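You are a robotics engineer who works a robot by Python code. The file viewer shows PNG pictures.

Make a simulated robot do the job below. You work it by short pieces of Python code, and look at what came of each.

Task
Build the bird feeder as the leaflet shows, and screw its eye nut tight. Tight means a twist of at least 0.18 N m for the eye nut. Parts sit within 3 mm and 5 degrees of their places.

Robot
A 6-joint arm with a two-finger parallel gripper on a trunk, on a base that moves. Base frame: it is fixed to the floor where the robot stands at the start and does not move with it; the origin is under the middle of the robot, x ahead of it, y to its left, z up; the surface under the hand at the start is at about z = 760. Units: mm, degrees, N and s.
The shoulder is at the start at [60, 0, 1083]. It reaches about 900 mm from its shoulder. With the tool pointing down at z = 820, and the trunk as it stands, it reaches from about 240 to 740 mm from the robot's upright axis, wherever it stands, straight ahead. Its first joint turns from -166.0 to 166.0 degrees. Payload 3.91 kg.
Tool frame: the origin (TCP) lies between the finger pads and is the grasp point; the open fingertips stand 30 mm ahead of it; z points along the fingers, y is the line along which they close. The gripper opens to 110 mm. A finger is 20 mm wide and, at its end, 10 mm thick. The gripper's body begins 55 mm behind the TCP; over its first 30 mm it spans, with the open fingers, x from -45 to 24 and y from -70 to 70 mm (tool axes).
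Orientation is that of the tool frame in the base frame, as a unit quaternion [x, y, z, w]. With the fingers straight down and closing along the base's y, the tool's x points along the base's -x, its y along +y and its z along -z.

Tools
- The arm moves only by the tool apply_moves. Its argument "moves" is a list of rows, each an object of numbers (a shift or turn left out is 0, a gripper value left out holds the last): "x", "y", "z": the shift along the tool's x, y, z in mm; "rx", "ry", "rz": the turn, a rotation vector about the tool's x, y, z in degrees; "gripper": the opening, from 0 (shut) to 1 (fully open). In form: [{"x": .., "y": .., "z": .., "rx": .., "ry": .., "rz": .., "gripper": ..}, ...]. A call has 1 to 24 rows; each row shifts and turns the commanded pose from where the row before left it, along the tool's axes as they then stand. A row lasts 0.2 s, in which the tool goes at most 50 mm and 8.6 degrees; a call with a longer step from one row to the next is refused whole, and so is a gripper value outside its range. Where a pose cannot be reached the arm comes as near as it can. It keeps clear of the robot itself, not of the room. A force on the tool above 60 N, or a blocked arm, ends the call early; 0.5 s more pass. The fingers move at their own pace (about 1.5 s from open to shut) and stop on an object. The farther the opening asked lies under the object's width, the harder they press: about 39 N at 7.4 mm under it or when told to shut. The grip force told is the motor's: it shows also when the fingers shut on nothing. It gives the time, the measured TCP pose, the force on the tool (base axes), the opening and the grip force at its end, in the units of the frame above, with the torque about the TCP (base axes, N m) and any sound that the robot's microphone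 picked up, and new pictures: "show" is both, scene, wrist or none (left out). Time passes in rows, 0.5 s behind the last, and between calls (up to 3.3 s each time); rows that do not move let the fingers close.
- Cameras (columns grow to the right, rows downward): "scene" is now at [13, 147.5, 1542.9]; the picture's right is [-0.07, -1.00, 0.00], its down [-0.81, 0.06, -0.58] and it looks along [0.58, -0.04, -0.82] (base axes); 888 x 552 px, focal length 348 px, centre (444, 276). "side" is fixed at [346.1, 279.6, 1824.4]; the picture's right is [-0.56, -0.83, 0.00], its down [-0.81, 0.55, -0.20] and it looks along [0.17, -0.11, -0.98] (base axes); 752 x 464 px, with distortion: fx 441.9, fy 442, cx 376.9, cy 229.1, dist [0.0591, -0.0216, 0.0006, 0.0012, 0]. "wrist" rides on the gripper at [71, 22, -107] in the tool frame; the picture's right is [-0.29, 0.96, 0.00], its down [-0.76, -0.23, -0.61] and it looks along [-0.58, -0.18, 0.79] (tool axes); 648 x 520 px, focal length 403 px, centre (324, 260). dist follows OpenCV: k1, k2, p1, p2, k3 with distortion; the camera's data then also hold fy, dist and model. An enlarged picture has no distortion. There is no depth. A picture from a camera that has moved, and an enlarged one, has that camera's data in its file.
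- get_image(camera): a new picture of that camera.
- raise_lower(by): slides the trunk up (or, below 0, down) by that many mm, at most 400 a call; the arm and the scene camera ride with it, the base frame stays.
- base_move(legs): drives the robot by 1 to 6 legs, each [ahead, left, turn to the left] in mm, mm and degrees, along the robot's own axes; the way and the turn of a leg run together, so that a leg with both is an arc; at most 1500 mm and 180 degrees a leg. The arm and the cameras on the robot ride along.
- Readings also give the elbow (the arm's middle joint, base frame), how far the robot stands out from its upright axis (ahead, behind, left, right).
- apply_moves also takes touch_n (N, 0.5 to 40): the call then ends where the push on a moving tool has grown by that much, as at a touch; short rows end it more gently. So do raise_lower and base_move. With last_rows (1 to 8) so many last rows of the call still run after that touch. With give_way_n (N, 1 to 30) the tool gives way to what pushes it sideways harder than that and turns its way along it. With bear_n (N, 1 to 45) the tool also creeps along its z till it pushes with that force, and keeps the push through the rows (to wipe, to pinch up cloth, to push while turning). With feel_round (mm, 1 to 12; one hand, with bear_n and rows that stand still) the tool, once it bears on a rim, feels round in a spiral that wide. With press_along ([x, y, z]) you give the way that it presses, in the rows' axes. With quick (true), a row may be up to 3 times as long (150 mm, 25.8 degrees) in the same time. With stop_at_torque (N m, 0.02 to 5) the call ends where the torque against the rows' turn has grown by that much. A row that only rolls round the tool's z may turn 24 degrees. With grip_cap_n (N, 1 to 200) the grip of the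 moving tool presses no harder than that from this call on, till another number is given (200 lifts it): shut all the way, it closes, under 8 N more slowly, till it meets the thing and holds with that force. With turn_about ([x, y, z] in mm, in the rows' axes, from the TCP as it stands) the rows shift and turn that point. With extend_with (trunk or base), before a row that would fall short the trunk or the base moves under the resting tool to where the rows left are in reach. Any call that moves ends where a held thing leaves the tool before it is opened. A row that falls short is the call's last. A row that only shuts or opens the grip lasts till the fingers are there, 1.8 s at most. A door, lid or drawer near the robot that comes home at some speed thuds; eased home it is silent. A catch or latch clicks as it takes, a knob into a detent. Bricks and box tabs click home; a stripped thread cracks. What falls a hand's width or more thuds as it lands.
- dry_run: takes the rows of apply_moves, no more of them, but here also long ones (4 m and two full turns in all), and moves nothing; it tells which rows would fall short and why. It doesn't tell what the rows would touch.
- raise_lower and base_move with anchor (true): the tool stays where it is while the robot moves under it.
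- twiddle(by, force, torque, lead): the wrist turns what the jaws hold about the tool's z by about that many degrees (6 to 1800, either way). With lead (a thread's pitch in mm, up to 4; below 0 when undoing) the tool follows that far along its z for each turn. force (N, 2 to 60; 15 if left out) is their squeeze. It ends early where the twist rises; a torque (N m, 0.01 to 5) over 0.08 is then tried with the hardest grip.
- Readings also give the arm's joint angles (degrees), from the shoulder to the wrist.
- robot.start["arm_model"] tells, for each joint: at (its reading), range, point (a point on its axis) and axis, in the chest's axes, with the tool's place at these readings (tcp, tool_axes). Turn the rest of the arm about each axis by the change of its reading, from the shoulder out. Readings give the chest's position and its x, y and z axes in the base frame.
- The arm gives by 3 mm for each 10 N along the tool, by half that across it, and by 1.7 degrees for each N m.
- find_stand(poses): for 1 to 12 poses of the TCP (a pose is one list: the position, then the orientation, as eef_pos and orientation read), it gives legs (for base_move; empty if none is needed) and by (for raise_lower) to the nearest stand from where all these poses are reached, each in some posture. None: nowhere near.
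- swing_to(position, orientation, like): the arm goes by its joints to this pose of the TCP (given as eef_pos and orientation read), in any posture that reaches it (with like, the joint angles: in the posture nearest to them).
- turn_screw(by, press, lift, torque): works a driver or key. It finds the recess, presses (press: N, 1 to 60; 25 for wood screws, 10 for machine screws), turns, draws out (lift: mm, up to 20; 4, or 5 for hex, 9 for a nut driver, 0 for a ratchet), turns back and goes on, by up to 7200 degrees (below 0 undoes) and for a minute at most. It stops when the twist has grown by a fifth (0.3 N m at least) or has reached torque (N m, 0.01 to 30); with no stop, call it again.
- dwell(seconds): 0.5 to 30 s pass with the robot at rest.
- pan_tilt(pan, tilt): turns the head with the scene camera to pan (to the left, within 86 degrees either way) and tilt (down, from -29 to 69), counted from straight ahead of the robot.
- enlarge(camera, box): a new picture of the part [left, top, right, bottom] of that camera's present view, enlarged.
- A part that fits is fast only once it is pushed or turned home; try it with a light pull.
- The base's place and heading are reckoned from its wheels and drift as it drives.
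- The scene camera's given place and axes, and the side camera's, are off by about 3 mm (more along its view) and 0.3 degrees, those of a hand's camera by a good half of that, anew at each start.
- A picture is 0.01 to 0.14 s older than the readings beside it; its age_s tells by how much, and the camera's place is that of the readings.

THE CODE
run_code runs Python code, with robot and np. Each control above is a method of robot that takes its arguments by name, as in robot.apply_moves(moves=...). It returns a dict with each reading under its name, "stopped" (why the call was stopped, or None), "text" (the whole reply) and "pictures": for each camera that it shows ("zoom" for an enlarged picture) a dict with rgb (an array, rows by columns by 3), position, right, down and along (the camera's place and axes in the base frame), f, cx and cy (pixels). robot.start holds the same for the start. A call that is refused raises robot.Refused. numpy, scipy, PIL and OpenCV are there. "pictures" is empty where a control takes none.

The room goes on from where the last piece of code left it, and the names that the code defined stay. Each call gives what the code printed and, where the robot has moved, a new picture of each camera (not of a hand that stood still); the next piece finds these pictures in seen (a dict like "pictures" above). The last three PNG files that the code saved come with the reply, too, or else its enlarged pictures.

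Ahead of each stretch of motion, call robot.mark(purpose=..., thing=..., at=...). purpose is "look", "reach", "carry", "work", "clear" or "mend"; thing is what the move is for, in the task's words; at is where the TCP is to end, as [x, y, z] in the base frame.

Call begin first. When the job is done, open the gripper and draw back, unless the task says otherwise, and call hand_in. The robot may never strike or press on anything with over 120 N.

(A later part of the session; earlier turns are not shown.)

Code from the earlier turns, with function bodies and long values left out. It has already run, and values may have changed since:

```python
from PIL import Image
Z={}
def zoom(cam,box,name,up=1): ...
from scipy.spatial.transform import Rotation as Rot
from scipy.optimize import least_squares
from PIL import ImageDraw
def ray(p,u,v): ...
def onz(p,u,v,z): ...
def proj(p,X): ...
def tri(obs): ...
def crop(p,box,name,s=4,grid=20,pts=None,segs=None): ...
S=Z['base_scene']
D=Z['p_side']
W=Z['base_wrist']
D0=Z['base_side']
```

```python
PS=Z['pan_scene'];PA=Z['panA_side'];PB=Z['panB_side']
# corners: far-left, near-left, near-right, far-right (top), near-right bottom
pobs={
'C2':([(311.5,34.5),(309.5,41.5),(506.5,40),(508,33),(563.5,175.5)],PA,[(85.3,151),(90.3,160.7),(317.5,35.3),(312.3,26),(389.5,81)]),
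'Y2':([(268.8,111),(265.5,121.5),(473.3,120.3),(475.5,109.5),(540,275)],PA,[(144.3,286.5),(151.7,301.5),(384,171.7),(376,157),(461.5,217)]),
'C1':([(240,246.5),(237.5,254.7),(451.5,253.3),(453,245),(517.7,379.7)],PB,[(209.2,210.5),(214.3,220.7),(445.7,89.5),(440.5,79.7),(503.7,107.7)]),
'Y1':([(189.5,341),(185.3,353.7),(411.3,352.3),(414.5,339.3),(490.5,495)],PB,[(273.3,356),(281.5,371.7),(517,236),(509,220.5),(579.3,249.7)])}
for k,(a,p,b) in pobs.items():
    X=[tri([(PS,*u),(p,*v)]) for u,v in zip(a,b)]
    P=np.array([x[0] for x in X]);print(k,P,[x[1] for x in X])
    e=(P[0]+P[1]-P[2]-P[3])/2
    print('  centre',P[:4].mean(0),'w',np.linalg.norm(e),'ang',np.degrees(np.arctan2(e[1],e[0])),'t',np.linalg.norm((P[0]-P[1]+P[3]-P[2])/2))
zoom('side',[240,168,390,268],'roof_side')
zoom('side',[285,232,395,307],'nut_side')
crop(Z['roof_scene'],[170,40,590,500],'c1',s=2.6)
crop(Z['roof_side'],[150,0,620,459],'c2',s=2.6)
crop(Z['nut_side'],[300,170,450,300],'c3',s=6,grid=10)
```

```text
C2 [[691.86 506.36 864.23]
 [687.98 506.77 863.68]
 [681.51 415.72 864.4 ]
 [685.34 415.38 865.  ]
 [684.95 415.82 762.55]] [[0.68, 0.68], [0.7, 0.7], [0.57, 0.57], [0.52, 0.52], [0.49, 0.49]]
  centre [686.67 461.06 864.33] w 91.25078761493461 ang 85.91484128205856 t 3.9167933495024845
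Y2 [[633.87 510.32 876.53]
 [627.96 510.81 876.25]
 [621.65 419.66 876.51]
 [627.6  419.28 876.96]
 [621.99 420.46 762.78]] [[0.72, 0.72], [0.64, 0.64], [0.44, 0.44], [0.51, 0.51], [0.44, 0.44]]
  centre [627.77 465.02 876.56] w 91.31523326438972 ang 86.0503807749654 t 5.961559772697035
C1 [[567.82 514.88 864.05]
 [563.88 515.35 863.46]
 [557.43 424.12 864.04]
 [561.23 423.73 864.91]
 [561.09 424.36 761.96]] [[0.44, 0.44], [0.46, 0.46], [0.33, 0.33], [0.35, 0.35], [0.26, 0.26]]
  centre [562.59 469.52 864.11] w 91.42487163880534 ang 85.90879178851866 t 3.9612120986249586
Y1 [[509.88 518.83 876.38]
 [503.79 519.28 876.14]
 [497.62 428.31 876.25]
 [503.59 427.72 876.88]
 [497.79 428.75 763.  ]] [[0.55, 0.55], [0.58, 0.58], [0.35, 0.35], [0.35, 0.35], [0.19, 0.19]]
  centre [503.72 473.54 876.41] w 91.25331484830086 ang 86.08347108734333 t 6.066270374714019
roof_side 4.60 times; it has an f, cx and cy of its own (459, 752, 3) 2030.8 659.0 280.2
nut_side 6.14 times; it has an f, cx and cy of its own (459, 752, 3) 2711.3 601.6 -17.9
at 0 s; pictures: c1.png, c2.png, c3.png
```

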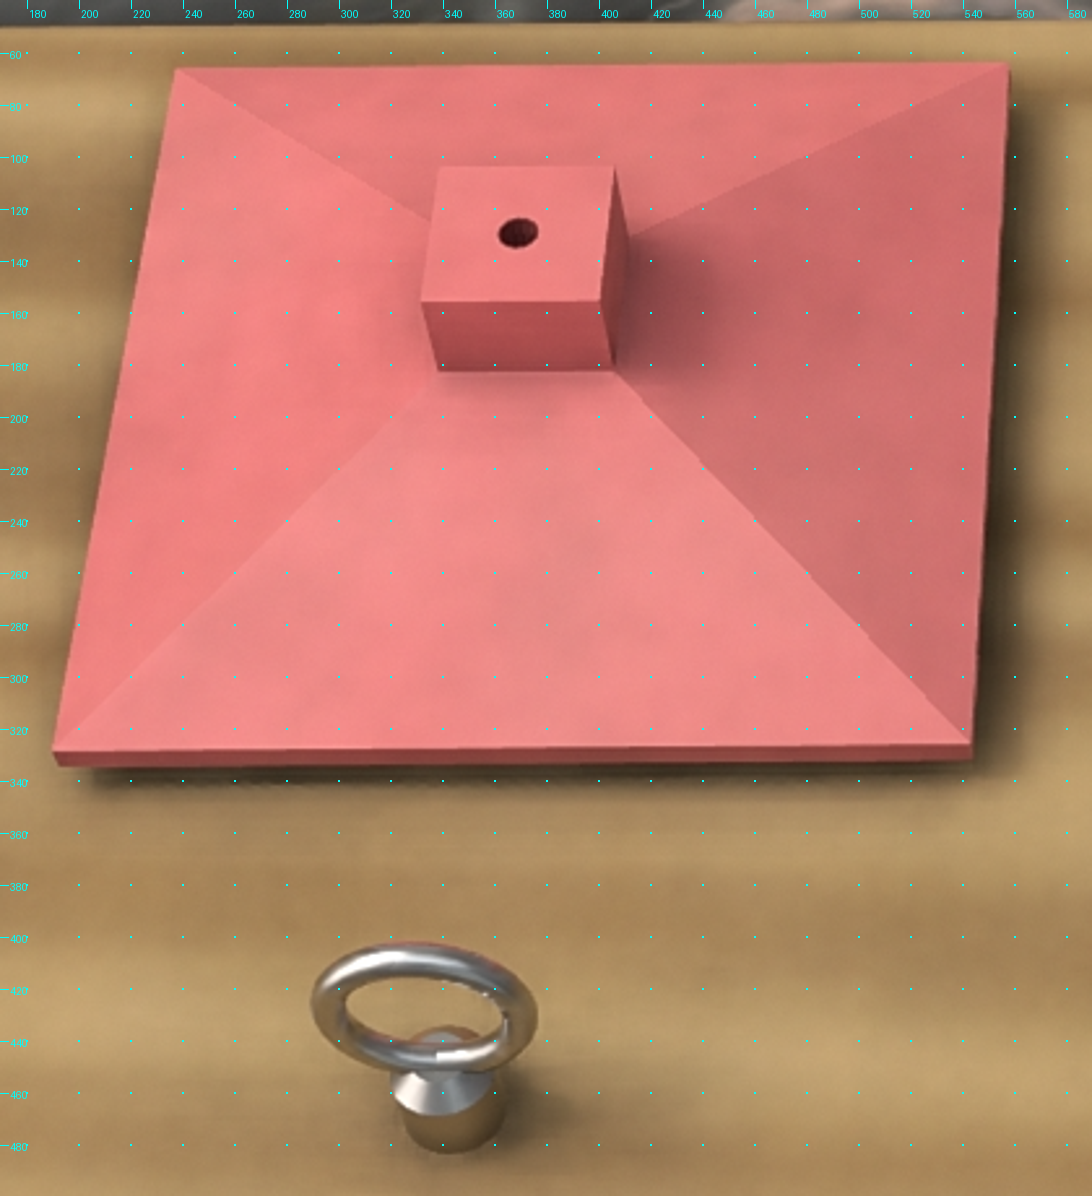

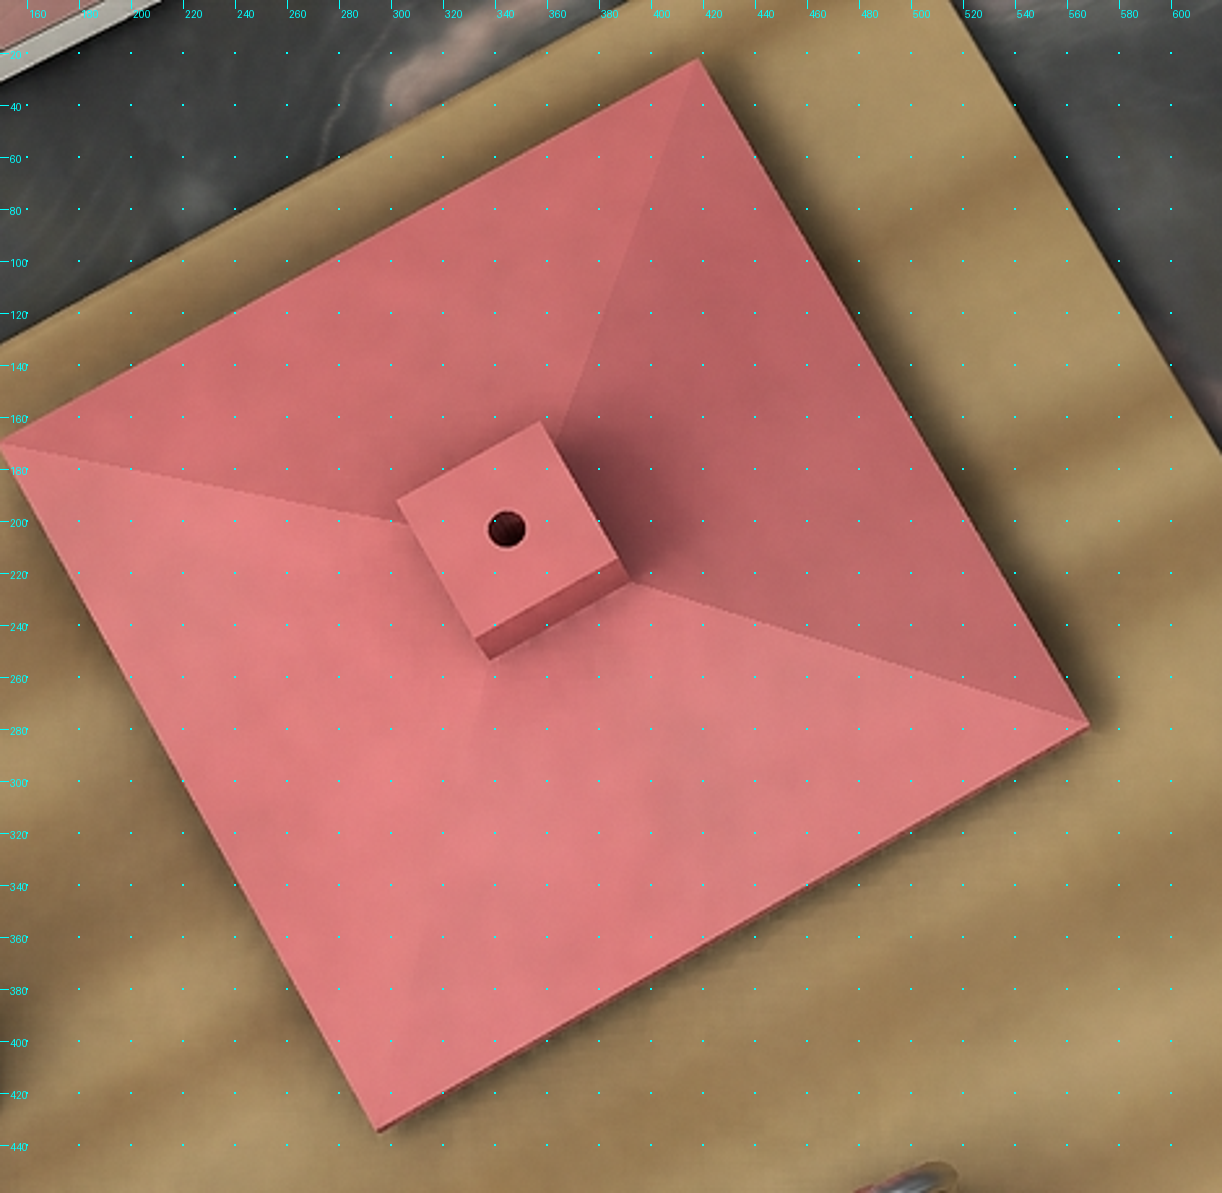

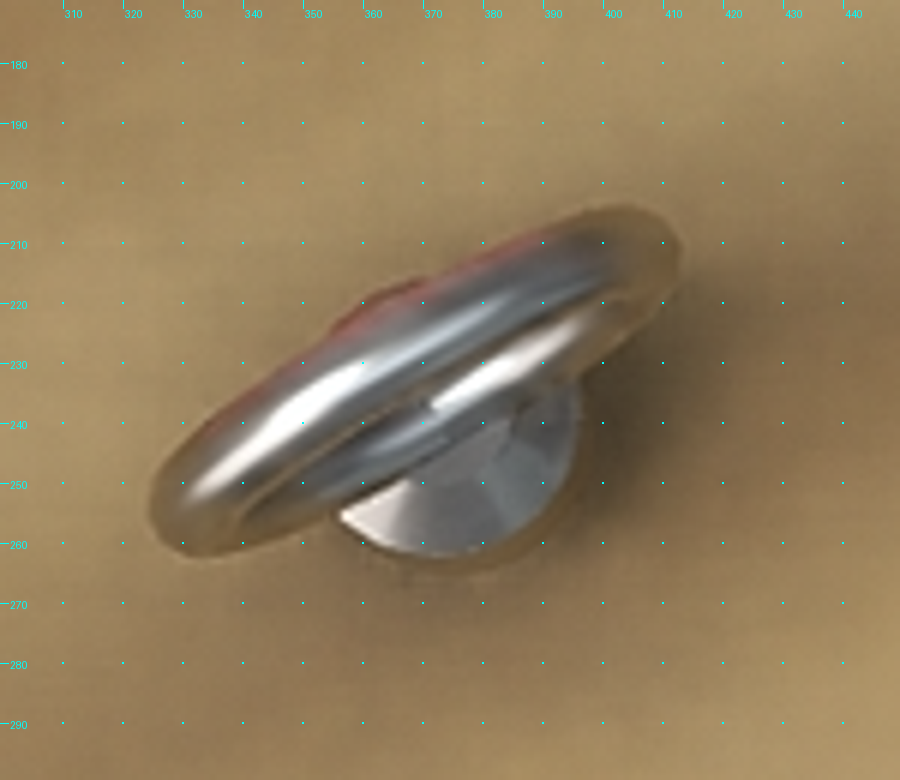

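```python
RS=Z['roof_scene'];RD=Z['roof_side'];ND=Z['nut_side'];PW=Z['p_w']
PAR={};PRI={}
def par(n,v,s=1e3): PAR[n]=float(v);PRI[n]=(float(v),s)
for c,sp,sr in [('scene',3,.3),('side',3,.3),('wrist',1.7,.17)]:
    for i in range(3):
        par(f'{c}_t{i}',0,sp*(1.3 if i==2 else .8)); par(f'{c}_r{i}',0,sr*.8)
def cam(p,c,P=None):
    P=P or PAR
    R=np.array([p['right'],p['down'],p['along']]).T
    U,_,Vt=np.linalg.svd(R);R=U@Vt
    R2=R@Rot.from_rotvec(np.radians([P[f'{c}_r{i}'] for i in range(3)])).as_matrix()
    q=dict(p);q['position']=np.array(p['position'])+R@np.array([P[f'{c}_t{i}'] for i in range(3)])
    q['right'],q['down'],q['along']=R2.T
    return q
def loc(P,n,x,y,z):
    a=np.radians(P[n+'a']);c,s=np.cos(a),np.sin(a)
    return np.array([P[n+'x']+c*x-s*y,P[n+'y']+s*x+c*y,z])
OBS={}
def ob(p,c,fn,u,v,s=0.6):
    OBS.setdefault(id(p),[p,c,[]])[2].append((fn,u,v,s))
# base
for n,v in dict(Bx=557,By=-151,Ba=-20,po=58.5,pi=40.5,pg=45.5,zt=893,zf=774,zr=787,tr=95,zrod=953,w1=55,w2=48,n1=54,n2=49).items(): par(n,v)
def Bp(sx,kx,sy,ky,kz,n='B'): return lambda P: loc(P,n,sx*P[kx] if kx else 0,sy*P[ky] if ky else 0,P[kz])
# scene
for a,u,v in [((1,'po',1,'po','zt'),381,27.5),((1,'po',1,'pi','zt'),421.5,35),((1,'pi',1,'pi','zt'),416,63.5),((1,'pi',1,'po','zt'),374.5,56),
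  ((1,'po',-1,'pi','zt'),608.5,71.3),((1,'pi',-1,'pi','zt'),604,99.8),((-1,'pi',1,'pi','zt'),391.7,201.5),((-1,'pi',1,'po','zt'),349,193),((-1,'po',1,'po','zt'),342,225.5),((-1,'po',1,'pi','zt'),385.7,233.7),
  ((0,0,0,0,'zrod'),537.3,53)]: ob(S,'scene',Bp(*a),u,v)
for a,u,v in [((1,'po',1,'po','zt'),210.3,103.2),((1,'po',1,'pi','zt'),252.3,93.3),((1,'pi',1,'pi','zt'),264,132),((1,'pi',1,'po','zt'),222,142.3),
  ((1,'po',-1,'pi','zt'),443,48.5),((1,'po',-1,'po','zt'),484.3,38.7),((1,'pi',-1,'po','zt'),497.3,77),((1,'pi',-1,'pi','zt'),456,87),
  ((-1,'pi',1,'pi','zt'),321.5,316.5),((-1,'po',1,'pi','zt'),334.3,357),((-1,'po',1,'po','zt'),291.8,367.3),((-1,'pi',1,'po','zt'),279.5,327),
  ((-1,'pi',-1,'pi','zt'),516.5,269.3),((-1,'pi',-1,'po','zt'),558.3,259),((-1,'po',-1,'po','zt'),572,299),((-1,'po',-1,'pi','zt'),530,309.3),
  ((0,0,0,0,'zrod'),426.3,135),((1,'pi',1,'po','zf'),180.5,254),((-1,'po',-1,'pi','zf'),457,405.3)]: ob(D,'side',Bp(*a),u,v)
for a,u,v in [((-1,'po',-1,'po','zt'),230.8,252.5),((-1,'po',-1,'pi','zt'),393,259.7),((-1,'pi',-1,'pi','zt'),370.3,396),((-1,'pi',-1,'po','zt'),213.3,389),
  ((-1,'pi',-1,'w1','zt'),244,390.3),((-1,'pi',-1,'w2','zt'),304.7,393.3),((-1,'n1',-1,'pi','zt'),387.3,295.7),((-1,'n2',-1,'pi','zt'),380.7,332.7),
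  ((-1,'n1',-1,'pg','zt'),343,294),((-1,'n2',-1,'pg','zt'),337.3,331.3),((-1,'pg',-1,'w2','zt'),310,357.3),((-1,'po',-1,'pg','zt'),348,257.7)]: ob(PW,'wrist',Bp(*a),u,v,1.0)
for a,u,v in [((-1,'tr',-1,'tr','zr'),63.7,43.5),((-1,'tr',1,'tr','zr'),609.7,76.7),((1,'tr',-1,'tr','zr'),49.7,467),((-1,'po',-1,'po','zf'),158,142),((-1,'po',-1,'pi','zf'),205.3,144.3),
  ((-1,'pi',1,'pi','zt'),513,369.7),((1,'pi',-1,'po','zf'),136.3,363.3),((1,'pi',-1,'pi','zf'),176.7,365.3),((1,'pi',1,'pi','zf'),363.3,374),((1,'pi',1,'po','zf'),402.7,376),((-1,'po',1,'pi','zf'),423,156.5)]: ob(W,'wrist',Bp(*a),u,v)
# panels
for n,v in dict(pw=45.6,Yt=3,Ct=2,Yz=876.5,Cz=864.2,z0=762.5).items(): par(n,v)
for k,(x,y) in dict(C2=(686.7,461),Y2=(627.8,465),C1=(562.6,469.5),Y1=(503.7,473.5)).items():
    par(k+'x',x);par(k+'y',y);par(k+'a',-4);par(k+'l',0)
def Pp(k,sx,sy,top=True):
    return lambda P: loc(P,k,sx*P[k[0]+'t']+(0 if top else P[k+'l']),sy*P['pw'],P[k[0]+'z'] if top else P['z0'])
for k,(a,p,b) in pobs.items():
    for c,u,v in zip([(1,1),(-1,1),(-1,-1),(1,-1),(-1,-1,False)],a,b):
        ob(PS,'scene',Pp(k,*c),*u);ob(p,'side',Pp(k,*c),*v)
# roof
for n,v in dict(Rx=610,Ry=260,Ra=-4,rw=80,kw=15,ze=775,zk=815,zkb=795).items(): par(n,v)
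for a,u,v in [((1,'rw',1,'rw','ze'),(237,65.7),(148.7,169.5)),((1,'rw',-1,'rw','ze'),(557.3,63.5),(418,21.7)),((-1,'rw',-1,'rw','ze'),(543,325.7),(568.5,277.5)),((-1,'rw',1,'rw','ze'),(189.7,328.5),(294.3,434)),
  ((1,'kw',1,'kw','zk'),(338.3,103.7),(302,192)),((1,'kw',-1,'kw','zk'),(406,103.3),(357.5,161.3)),((-1,'kw',-1,'kw','zk'),(400.3,155.3),(387,214)),((-1,'kw',1,'kw','zk'),(331.5,155.7),(331.7,245.3)),
  ((0,0,0,0,'zk'),(368.8,129),(344.5,203)),((-1,'kw',-1,'kw','zkb'),(406,182),(392.3,223)),((-1,'kw',1,'kw','zkb'),(338,182.3),(338,253.7))]:
    ob(RS,'scene',Bp(*a,n='R'),*u);ob(RD,'side',Bp(*a,n='R'),*v)
def fit(show=True):
    names=list(PAR)
    def res(x,det=False):
        P=dict(zip(names,x));out=[]
        for p,c,L in OBS.values():
            q=cam(p,c,P)
            uv=proj(q,np.array([l[0](P) for l in L]))
            e=(uv-np.array([l[1:3] for l in L]))
            if det: print(c,len(L),'rms px',np.sqrt((e**2).mean()).round(2),'max',np.abs(e).max().round(2),np.abs(e).max(1).argmax())
            out.append((e/np.array([l[3] for l in L])[:,None]).ravel())
        out.append([(P[n]-PRI[n][0])/PRI[n][1] for n in names])
        return np.concatenate(out)
    s=least_squares(res,[PAR[n] for n in names],loss='soft_l1',f_scale=2)
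    PAR.update(zip(names,s.x))
    sd=np.sqrt(np.diag(np.linalg.inv(s.jac.T@s.jac)))
    res(s.x,True)
    if show: print('; '.join(f'{n} {v:.2f}±{e:.2f}' for n,v,e in zip(names,s.x,sd)))
fit()
```

```text
scene 11 rms px 0.52 max 1.17 5
side 19 rms px 0.3 max 1.06 18
wrist 12 rms px 0.35 max 0.81 1
wrist 11 rms px 0.29 max 0.64 1
scene 20 rms px 0.28 max 0.64 9
side 10 rms px 0.21 max 0.63 9
side 10 rms px 0.23 max 0.44 1
scene 11 rms px 0.14 max 0.25 3
side 11 rms px 0.21 max 0.5 6
scene_t0 0.57±1.47; scene_r0 0.14±0.07; scene_t1 0.85±1.39; scene_r1 0.10±0.08; scene_t2 1.65±2.24; scene_r2 0.14±0.10; side_t0 -0.51±1.72; side_r0 0.11±0.07; side_t1 -0.70±1.51; side_r1 0.11±0.06; side_t2 -1.26±2.75; side_r2 -0.08±0.11; wrist_t0 0.10±1.21; wrist_r0 -0.01±0.08; wrist_t1 -0.06±1.15; wrist_r1 0.03±0.07; wrist_t2 -0.53±1.97; wrist_r2 -0.03±0.09; Bx 559.23±1.88; By -153.81±1.32; Ba -19.96±0.11; po 59.10±0.25; pi 41.18±0.17; pg 46.10±0.21; zt 891.92±2.37; zf 777.17±2.79; zr 786.07±2.76; tr 95.12±0.43; zrod 951.60±2.20; w1 55.60±0.26; w2 48.66±0.22; n1 54.56±0.25; n2 49.70±0.23; pw 45.45±0.20; Yt 3.07±0.06; Ct 2.07±0.07; Yz 877.91±2.60; Cz 865.80±2.66; z0 765.23±3.02; C2x 687.55±2.42; C2y 458.09±2.47; C2a -3.85±0.16; C2l 3.02±0.35; Y2x 628.71±2.23; Y2y 462.19±2.45; Y2a -3.85±0.16; Y2l 0.01±0.33; C1x 563.42±2.04; C1y 466.54±2.43; C1a -3.93±0.16; C1l 3.31±0.31; Y1x 504.67±1.90; Y1y 470.66±2.41; Y1a -3.89±0.15; Y1l 0.13±0.30; Rx 641.77±2.19; Ry 270.12±1.82; Ra -3.85±0.12; rw 82.20±0.36; kw 16.06±0.10; ze 775.79±2.90; zk 820.97±2.74; zkb 801.19±2.82
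at 0 s; pictures: none, as the robot has not moved
```

```python
def Ryaw(yaw): return Rot.from_euler('z',yaw,degrees=True)*Rot.from_quat([0,1,0,0])
CMD={'p':np.array(robot.start['eef_pos'],float),'R':Rot.from_quat(robot.start['orientation'])}
LAST={'r':robot.start}
g1=zoom('scene',[540,180,688,276],'g1');g2=zoom('side',[505,105,630,185],'g2')
T=lambda v: CMD['p']+CMD['R'].apply(v)
for p,c,n in [(g1,'scene','c1'),(g2,'side','c2')]:
    q=cam(p,c);segs=[]
    for z in (-55,):
        c4=proj(q,T(np.array([[-45,-70,z],[24,-70,z],[24,70,z],[-45,70,z]])))
        segs+=[(c4[i],c4[(i+1)%4]) for i in range(4)]
    c4=proj(q,T(np.array([[-10,55,30],[10,55,30],[10,65,30],[-10,65,30]])));segs+=[(c4[i],c4[(i+1)%4]) for i in range(4)]
    crop(p,[0,0,p['rgb'].shape[1],p['rgb'].shape[0]],n,s=1.6,segs=segs,grid=40)
def rows_to(wps,step=45,rstep=8,grip=None,start=None):
    """wps: list of (pos, Rot[, grip]); straight segments"""
    p,R=(CMD['p'].copy(),CMD['R']) if start is None else start
    rows=[]
    for w in wps:
        P1=np.array(w[0],float);R1=w[1];rv=(R.inv()*R1).as_rotvec()
        n=max(1,int(np.ceil(max(np.linalg.norm(P1-p)/step,np.degrees(np.linalg.norm(rv))/rstep))))
        dp=(P1-p)/n
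        for i in range(n):
            d=R.inv().apply(dp);a=np.degrees(rv/n)
            row=dict(x=d[0],y=d[1],z=d[2],rx=a[0],ry=a[1],rz=a[2])
            if len(w)>2 and w[2] is not None: row['gripper']=w[2]
            rows.append({k:float(round(v,4)) for k,v in row.items()})
            p=p+dp;R=R*Rot.from_rotvec(rv/n)
    return rows,p,R
for k,z in [('Y1',890),('Y2',890),('C2',878),('C2',930),('C2',1020),('Y2',1020)]:
    rows,_,_=rows_to([([PAR[k+'x'],PAR[k+'y'],z],Ryaw(86.1))],step=200,rstep=30)
    print(k,z,robot.dry_run(moves=rows)['text'])
```

```text
g1 5.75 times; it has an f, cx and cy of its own (552, 888, 3) 2003.1 -533.5 552.0
g2 5.76 times; it has an f, cx and cy of its own (459, 752, 3) 2546.7 -705.5 708.6
Y1 890 every row is in reach
Y2 890 would fall short: row 4 (row 4: joint 3 at its end (1 is at the shoulder); short by 40.0 mm and 5.0 degrees; no clear posture reaches the last pose from here; it does with the base 71.0 mm ahead and 71.0 to the left; it does with the tool turned by [20.0, -23.0, 0.0] degrees about the base axes; with extend_with the robot looks for a place from which the rows are in reach)
C2 878 would fall short: row 4 (row 4: joint 3 at its end (1 is at the shoulder); short by 91.0 mm and 10.0 degrees; no clear posture reaches the last pose from here; it does with the base 200.0 mm ahead and 0.0 to the left; with extend_with the robot looks for a place from which the rows are in reach)
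C2 930 would fall short: row 4 (row 4: joint 3 at its end (1 is at the shoulder); short by 95.0 mm and 12.0 degrees; no clear posture reaches the last pose from here; it does with the base 200.0 mm ahead and 0.0 to the left; with extend_with the robot looks for a place from which the rows are in reach)
C2 1020 would fall short: row 4 (row 4: joint 3 at its end (1 is at the shoulder); short by 109.0 mm and 14.0 degrees; no clear posture reaches the last pose from here; it does with the base 200.0 mm ahead and 0.0 to the left; with extend_with the robot looks for a place from which the rows are in reach)
Y2 1020 would fall short: row 4 (row 4: joint 3 at its end (1 is at the shoulder); short by 55.0 mm and 6.0 degrees; no clear posture reaches the last pose from here; it does with the base 71.0 mm ahead and 71.0 to the left; it does with the tool turned by [20.0, -23.0, 0.0] degrees about the base axes; with extend_with the robot looks for a place from which the rows are in reach)
at 0 s; pictures: scene, wrist, side, g2.png, c1.png, c2.png
```

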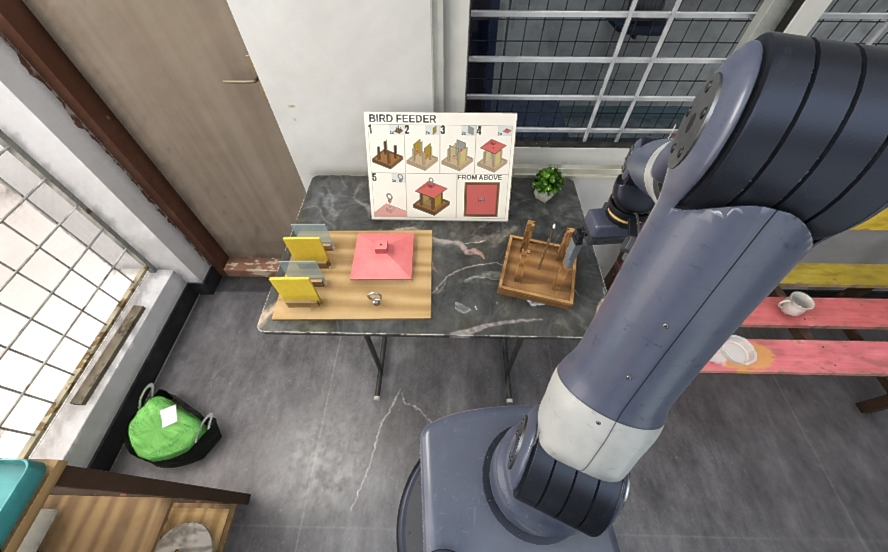

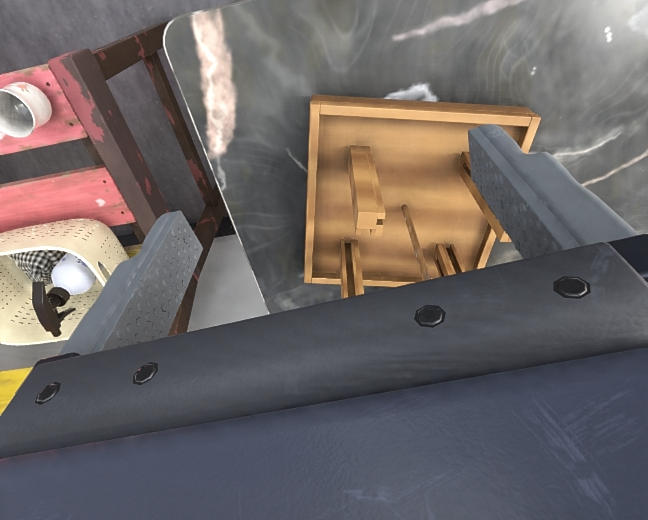

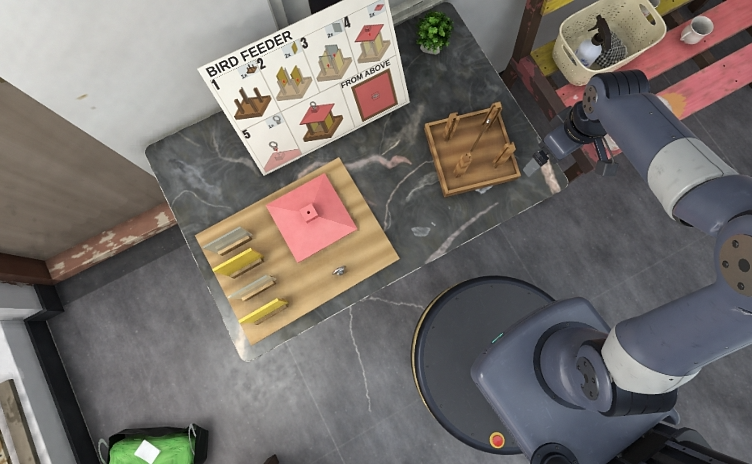

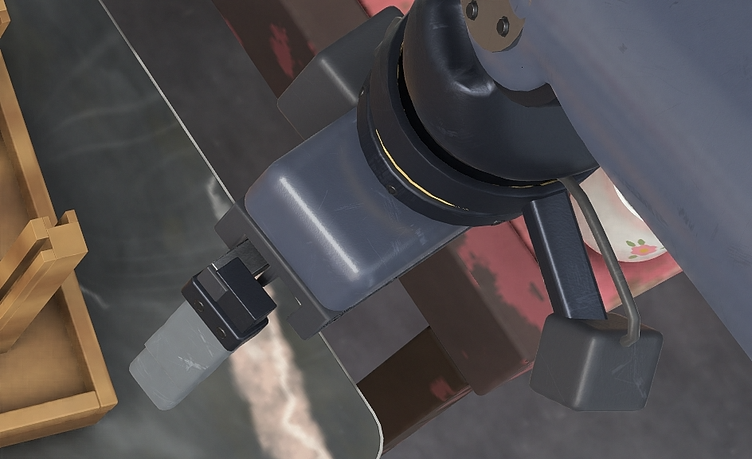

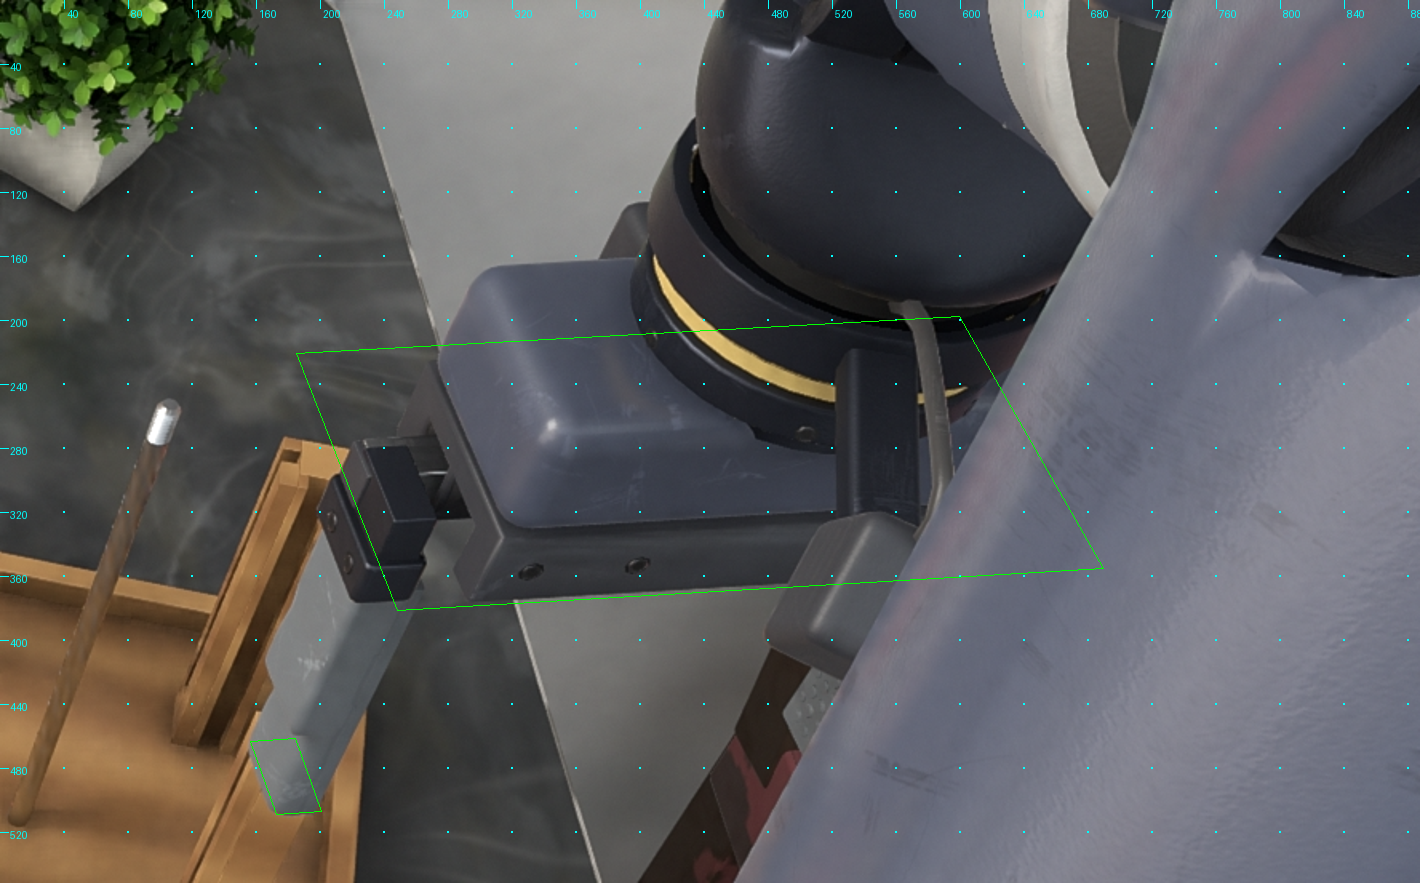

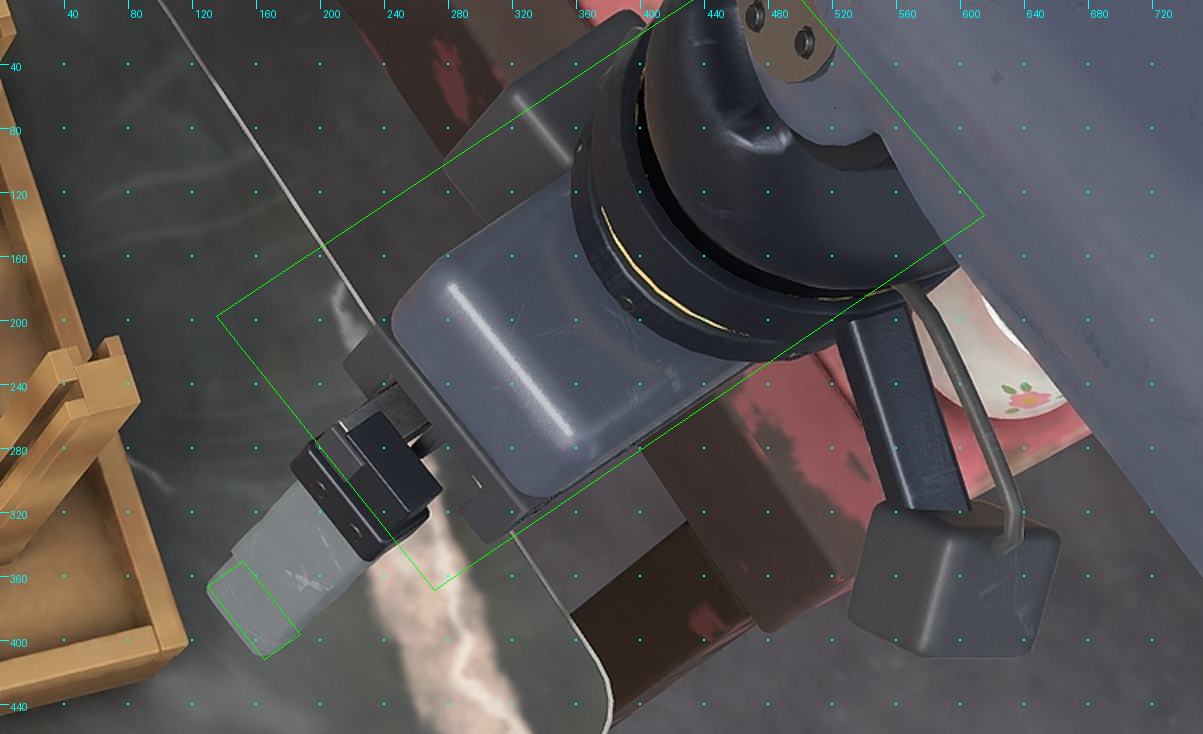

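```python
sc=seen['scene']
print('table edge',onz(sc,262,331,760),onz(sc,575,337,760))
print('feet',onz(sc,377,400,0),onz(sc,510,402,0))
print('leaflet bottom',onz(sc,372,220,760),onz(sc,508,221,760))
l=robot.enlarge(camera='side',box=[190,0,420,180])['pictures']['zoom']
print('leaflet top-left',tri([(sc,363.5,112),(l,101,176)]))
q=lambda y:list(Ryaw(y).as_quat())
poses=[[687.5,458,878]+q(86),[687.5,458,1010]+q(86),[608,-172,1030]+q(70),[541,-203,1040]+q(-20),[559,-154,1040]+q(-20),[500,290,800]+q(80)]
print(robot.find_stand(poses=poses))
for st in [(60,170),(80,160)]:
  for P_ in poses:
    rows,_,_=rows_to([(np.array(P_[:3])-[st[0],st[1],0],Rot.from_quat(P_[3:]))],step=200,rstep=30)
    print(st,P_[:3],robot.dry_run(moves=rows)['text'][:100])
```

```text
table edge [432.32 568.46 760.  ] [ 359.57 -199.86  760.  ]
feet [466.88 405.1    0.  ] [ 416.22 -168.21    0.  ]
leaflet bottom [794.66 314.15 760.  ] [ 759.45 -106.45  760.  ]
leaflet top-left (array([ 949.66,  299.42, 1021.17]), [1.33, 1.33])
{'stopped': None, 'text': 'legs: [[225.0, 150.0, 0.0]]\nby: 0.0', 'legs': [[225.0, 150.0, 0.0]], 'by': 0.0, 'pictures': {}}
(60, 170) [687.5, 458, 878] every row is in reach
(60, 170) [687.5, 458, 1010] every row is in reach
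(60, 170) [608, -172, 1030] every row is in reach
(60, 170) [541, -203, 1040] every row is in reach
(60, 170) [559, -154, 1040] every row is in reach
(60, 170) [500, 290, 800] every row is in reach
(80, 160) [687.5, 458, 878] every row is in reach
(80, 160) [687.5, 458, 1010] every row is in reach
(80, 160) [608, -172, 1030] every row is in reach
(80, 160) [541, -203, 1040] every row is in reach
(80, 160) [559, -154, 1040] every row is in reach
(80, 160) [500, 290, 800] every row is in reach
at 0 s; pictures: scene, wrist, side, 028_zoom.png
```

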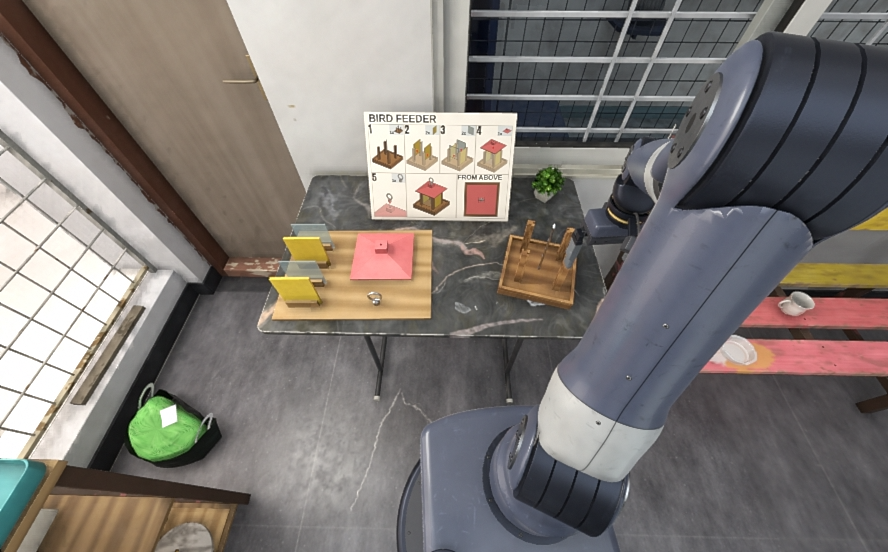

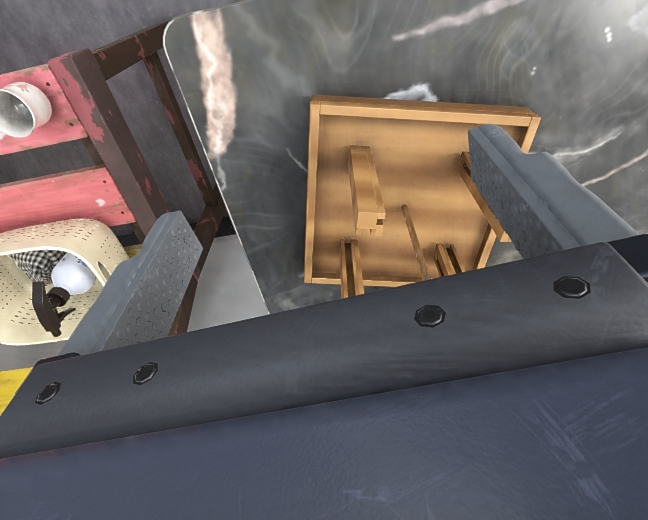

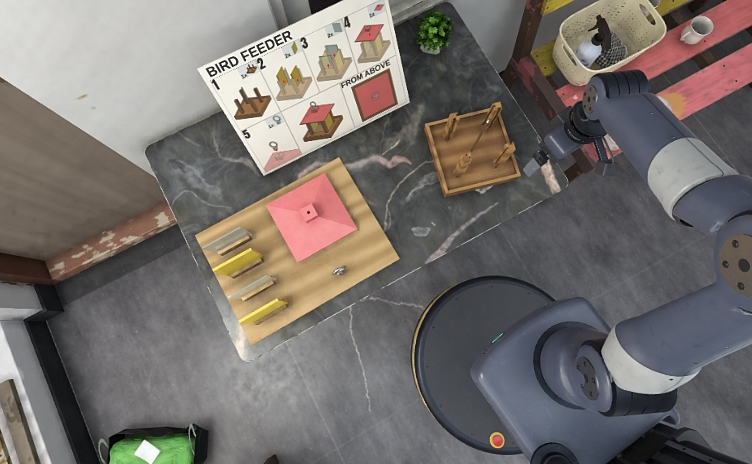

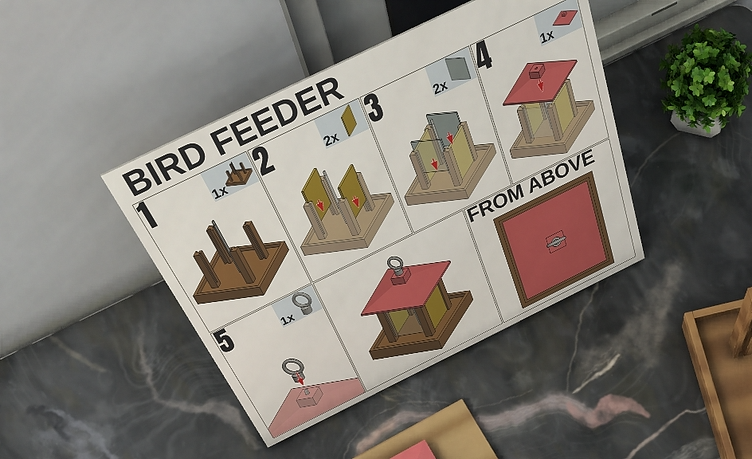

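```python
def show(r):
    LAST['r']=r
    R=Rot.from_quat(r['orientation']);e=(R*Rot.from_quat([0,1,0,0]).inv()).as_euler('zyx',degrees=True)
    print('t',r['time'],'pos',r['eef_pos'],'yaw,ty,tx',e,'F',r['wrist_force'],'T',r['wrist_torque'],'gap',r['finger_gap'],'gf',r['grasp_force'],'stop',r['stopped'])
    extra=[l for l in r['text'].split('\n') if l.split(':')[0] not in ('time','eef_pos','orientation','wrist_force','wrist_torque','finger_gap','grasp_force','elbow','trunk travel left (down, up)','robot x, y, heading','stands out','chest position','chest axes','head pan, tilt')]
    print('   ',' | '.join(extra))
robot.mark(purpose='reach',thing='first yellow wall',at=[505,471,930])
r=robot.base_move(legs=[[80,160,0]])
print(r['text'])
LAST['r']=r
```

```text
time: 1.6
eef_pos: [496.7, -38.3, 1014.3]
orientation: [0.0, 1.0, 0.0, -0.001]
wrist_force: [0.3, -0.5, -0.1]
wrist_torque: [0.03, 0.03, 0.01]
finger_gap: 110.3
grasp_force: 0.0
joint angles: [28.5, 26.6, 0.0, 95.0, -0.1, 58.4, -28.4]
elbow: [258.6, 94.1, 1421.8]
trunk travel left (down, up): [-523.0, 67.0]
robot x, y, heading: [77.4, 155.9, 0.3]
stands out: [474.0, 296.0, 296.0, 296.0]
chest position: [78.6, 156.0, 1082.6]
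chest axes: [[1.0, 0.0014, -0.0002], [-0.0014, 1.0, 0.0005], [0.0002, -0.0005, 1.0]]
head pan, tilt: [-4.2, 54.7]
at 2 s; pictures: scene, wrist, side
```

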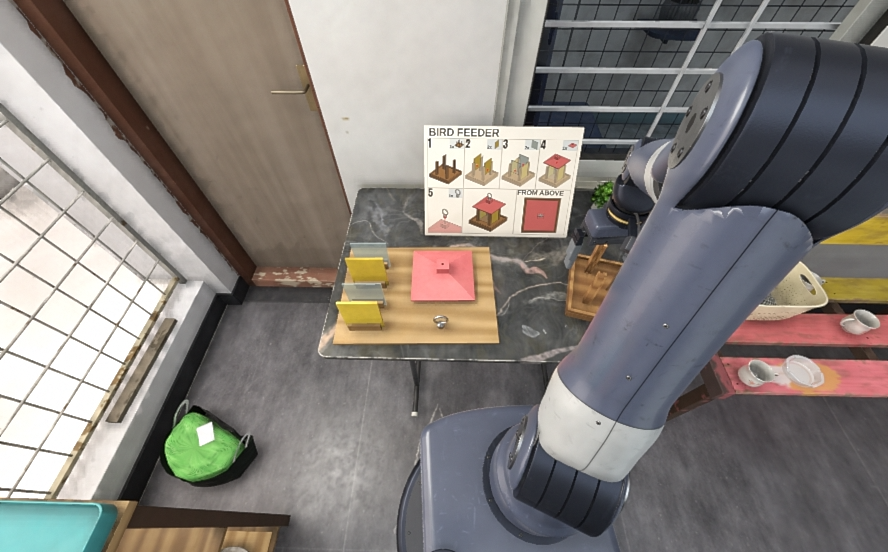

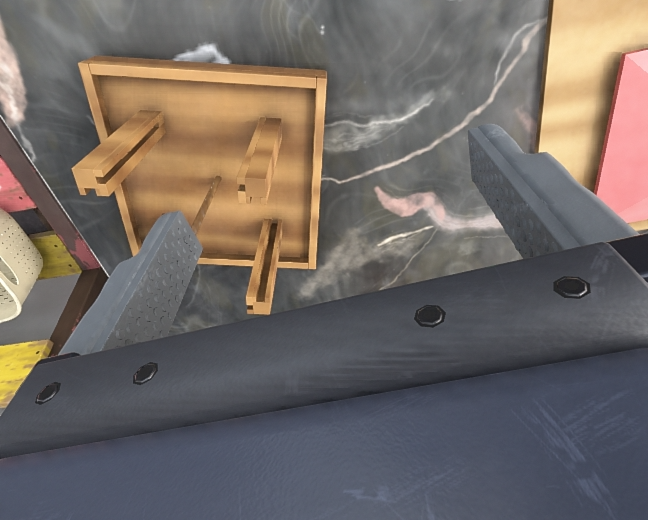

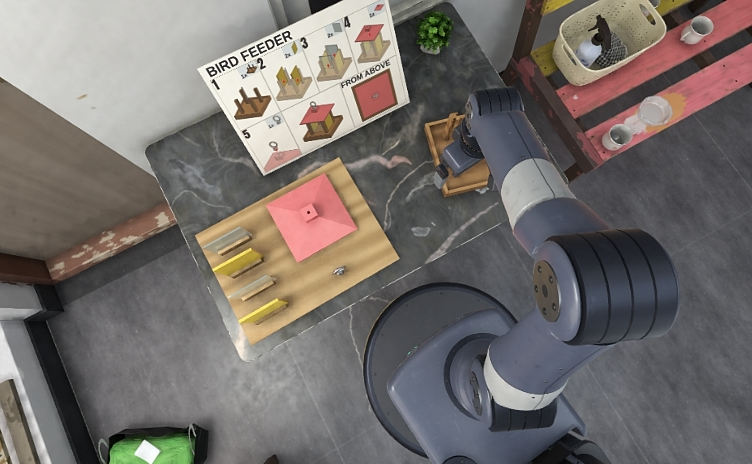

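```python
W2=zoom('wrist',[60,50,340,325],'W2')
S2=zoom('scene',[318,238,478,338],'S2')
print(seen['side']['position'])
def post_pts(z='zt'):
    return [(sx,kx,sy,ky,z) for sx in (1,-1) for sy in (1,-1) for kx in ('po','pi') for ky in ('po','pi')]
crop(W2,[80,0,570,510],'c1',s=2.6,pts=proj(cam(W2,'wrist'),np.array([Bp(*a)(PAR) for a in post_pts()])))
pp=[Pp(k,*c)(PAR) for k in pobs for c in [(1,1),(-1,1),(-1,-1),(1,-1)]]+[Bp(sx,k,sy,k,z,n='R')(PAR) for sx in (1,-1) for sy in (1,-1) for k,z in (('rw','ze'),('kw','zk'))]
crop(S2,[90,10,420,530],'c2',s=2.6,pts=proj(cam(S2,'scene'),np.array(pp)))
crop(S2,[500,50,888,530],'c3',s=2.6,pts=proj(cam(S2,'scene'),np.array(pp)))
```

```text
W2 1.89 times; it has an f, cx and cy of its own (520, 648, 3) 761.6 558.5 397.1
S2 5.52 times; it has an f, cx and cy of its own (552, 888, 3) 1923.0 697.9 209.8
[ 346.1  279.6 1824.4]
at 2 s; pictures: c1.png, c2.png, c3.png
```

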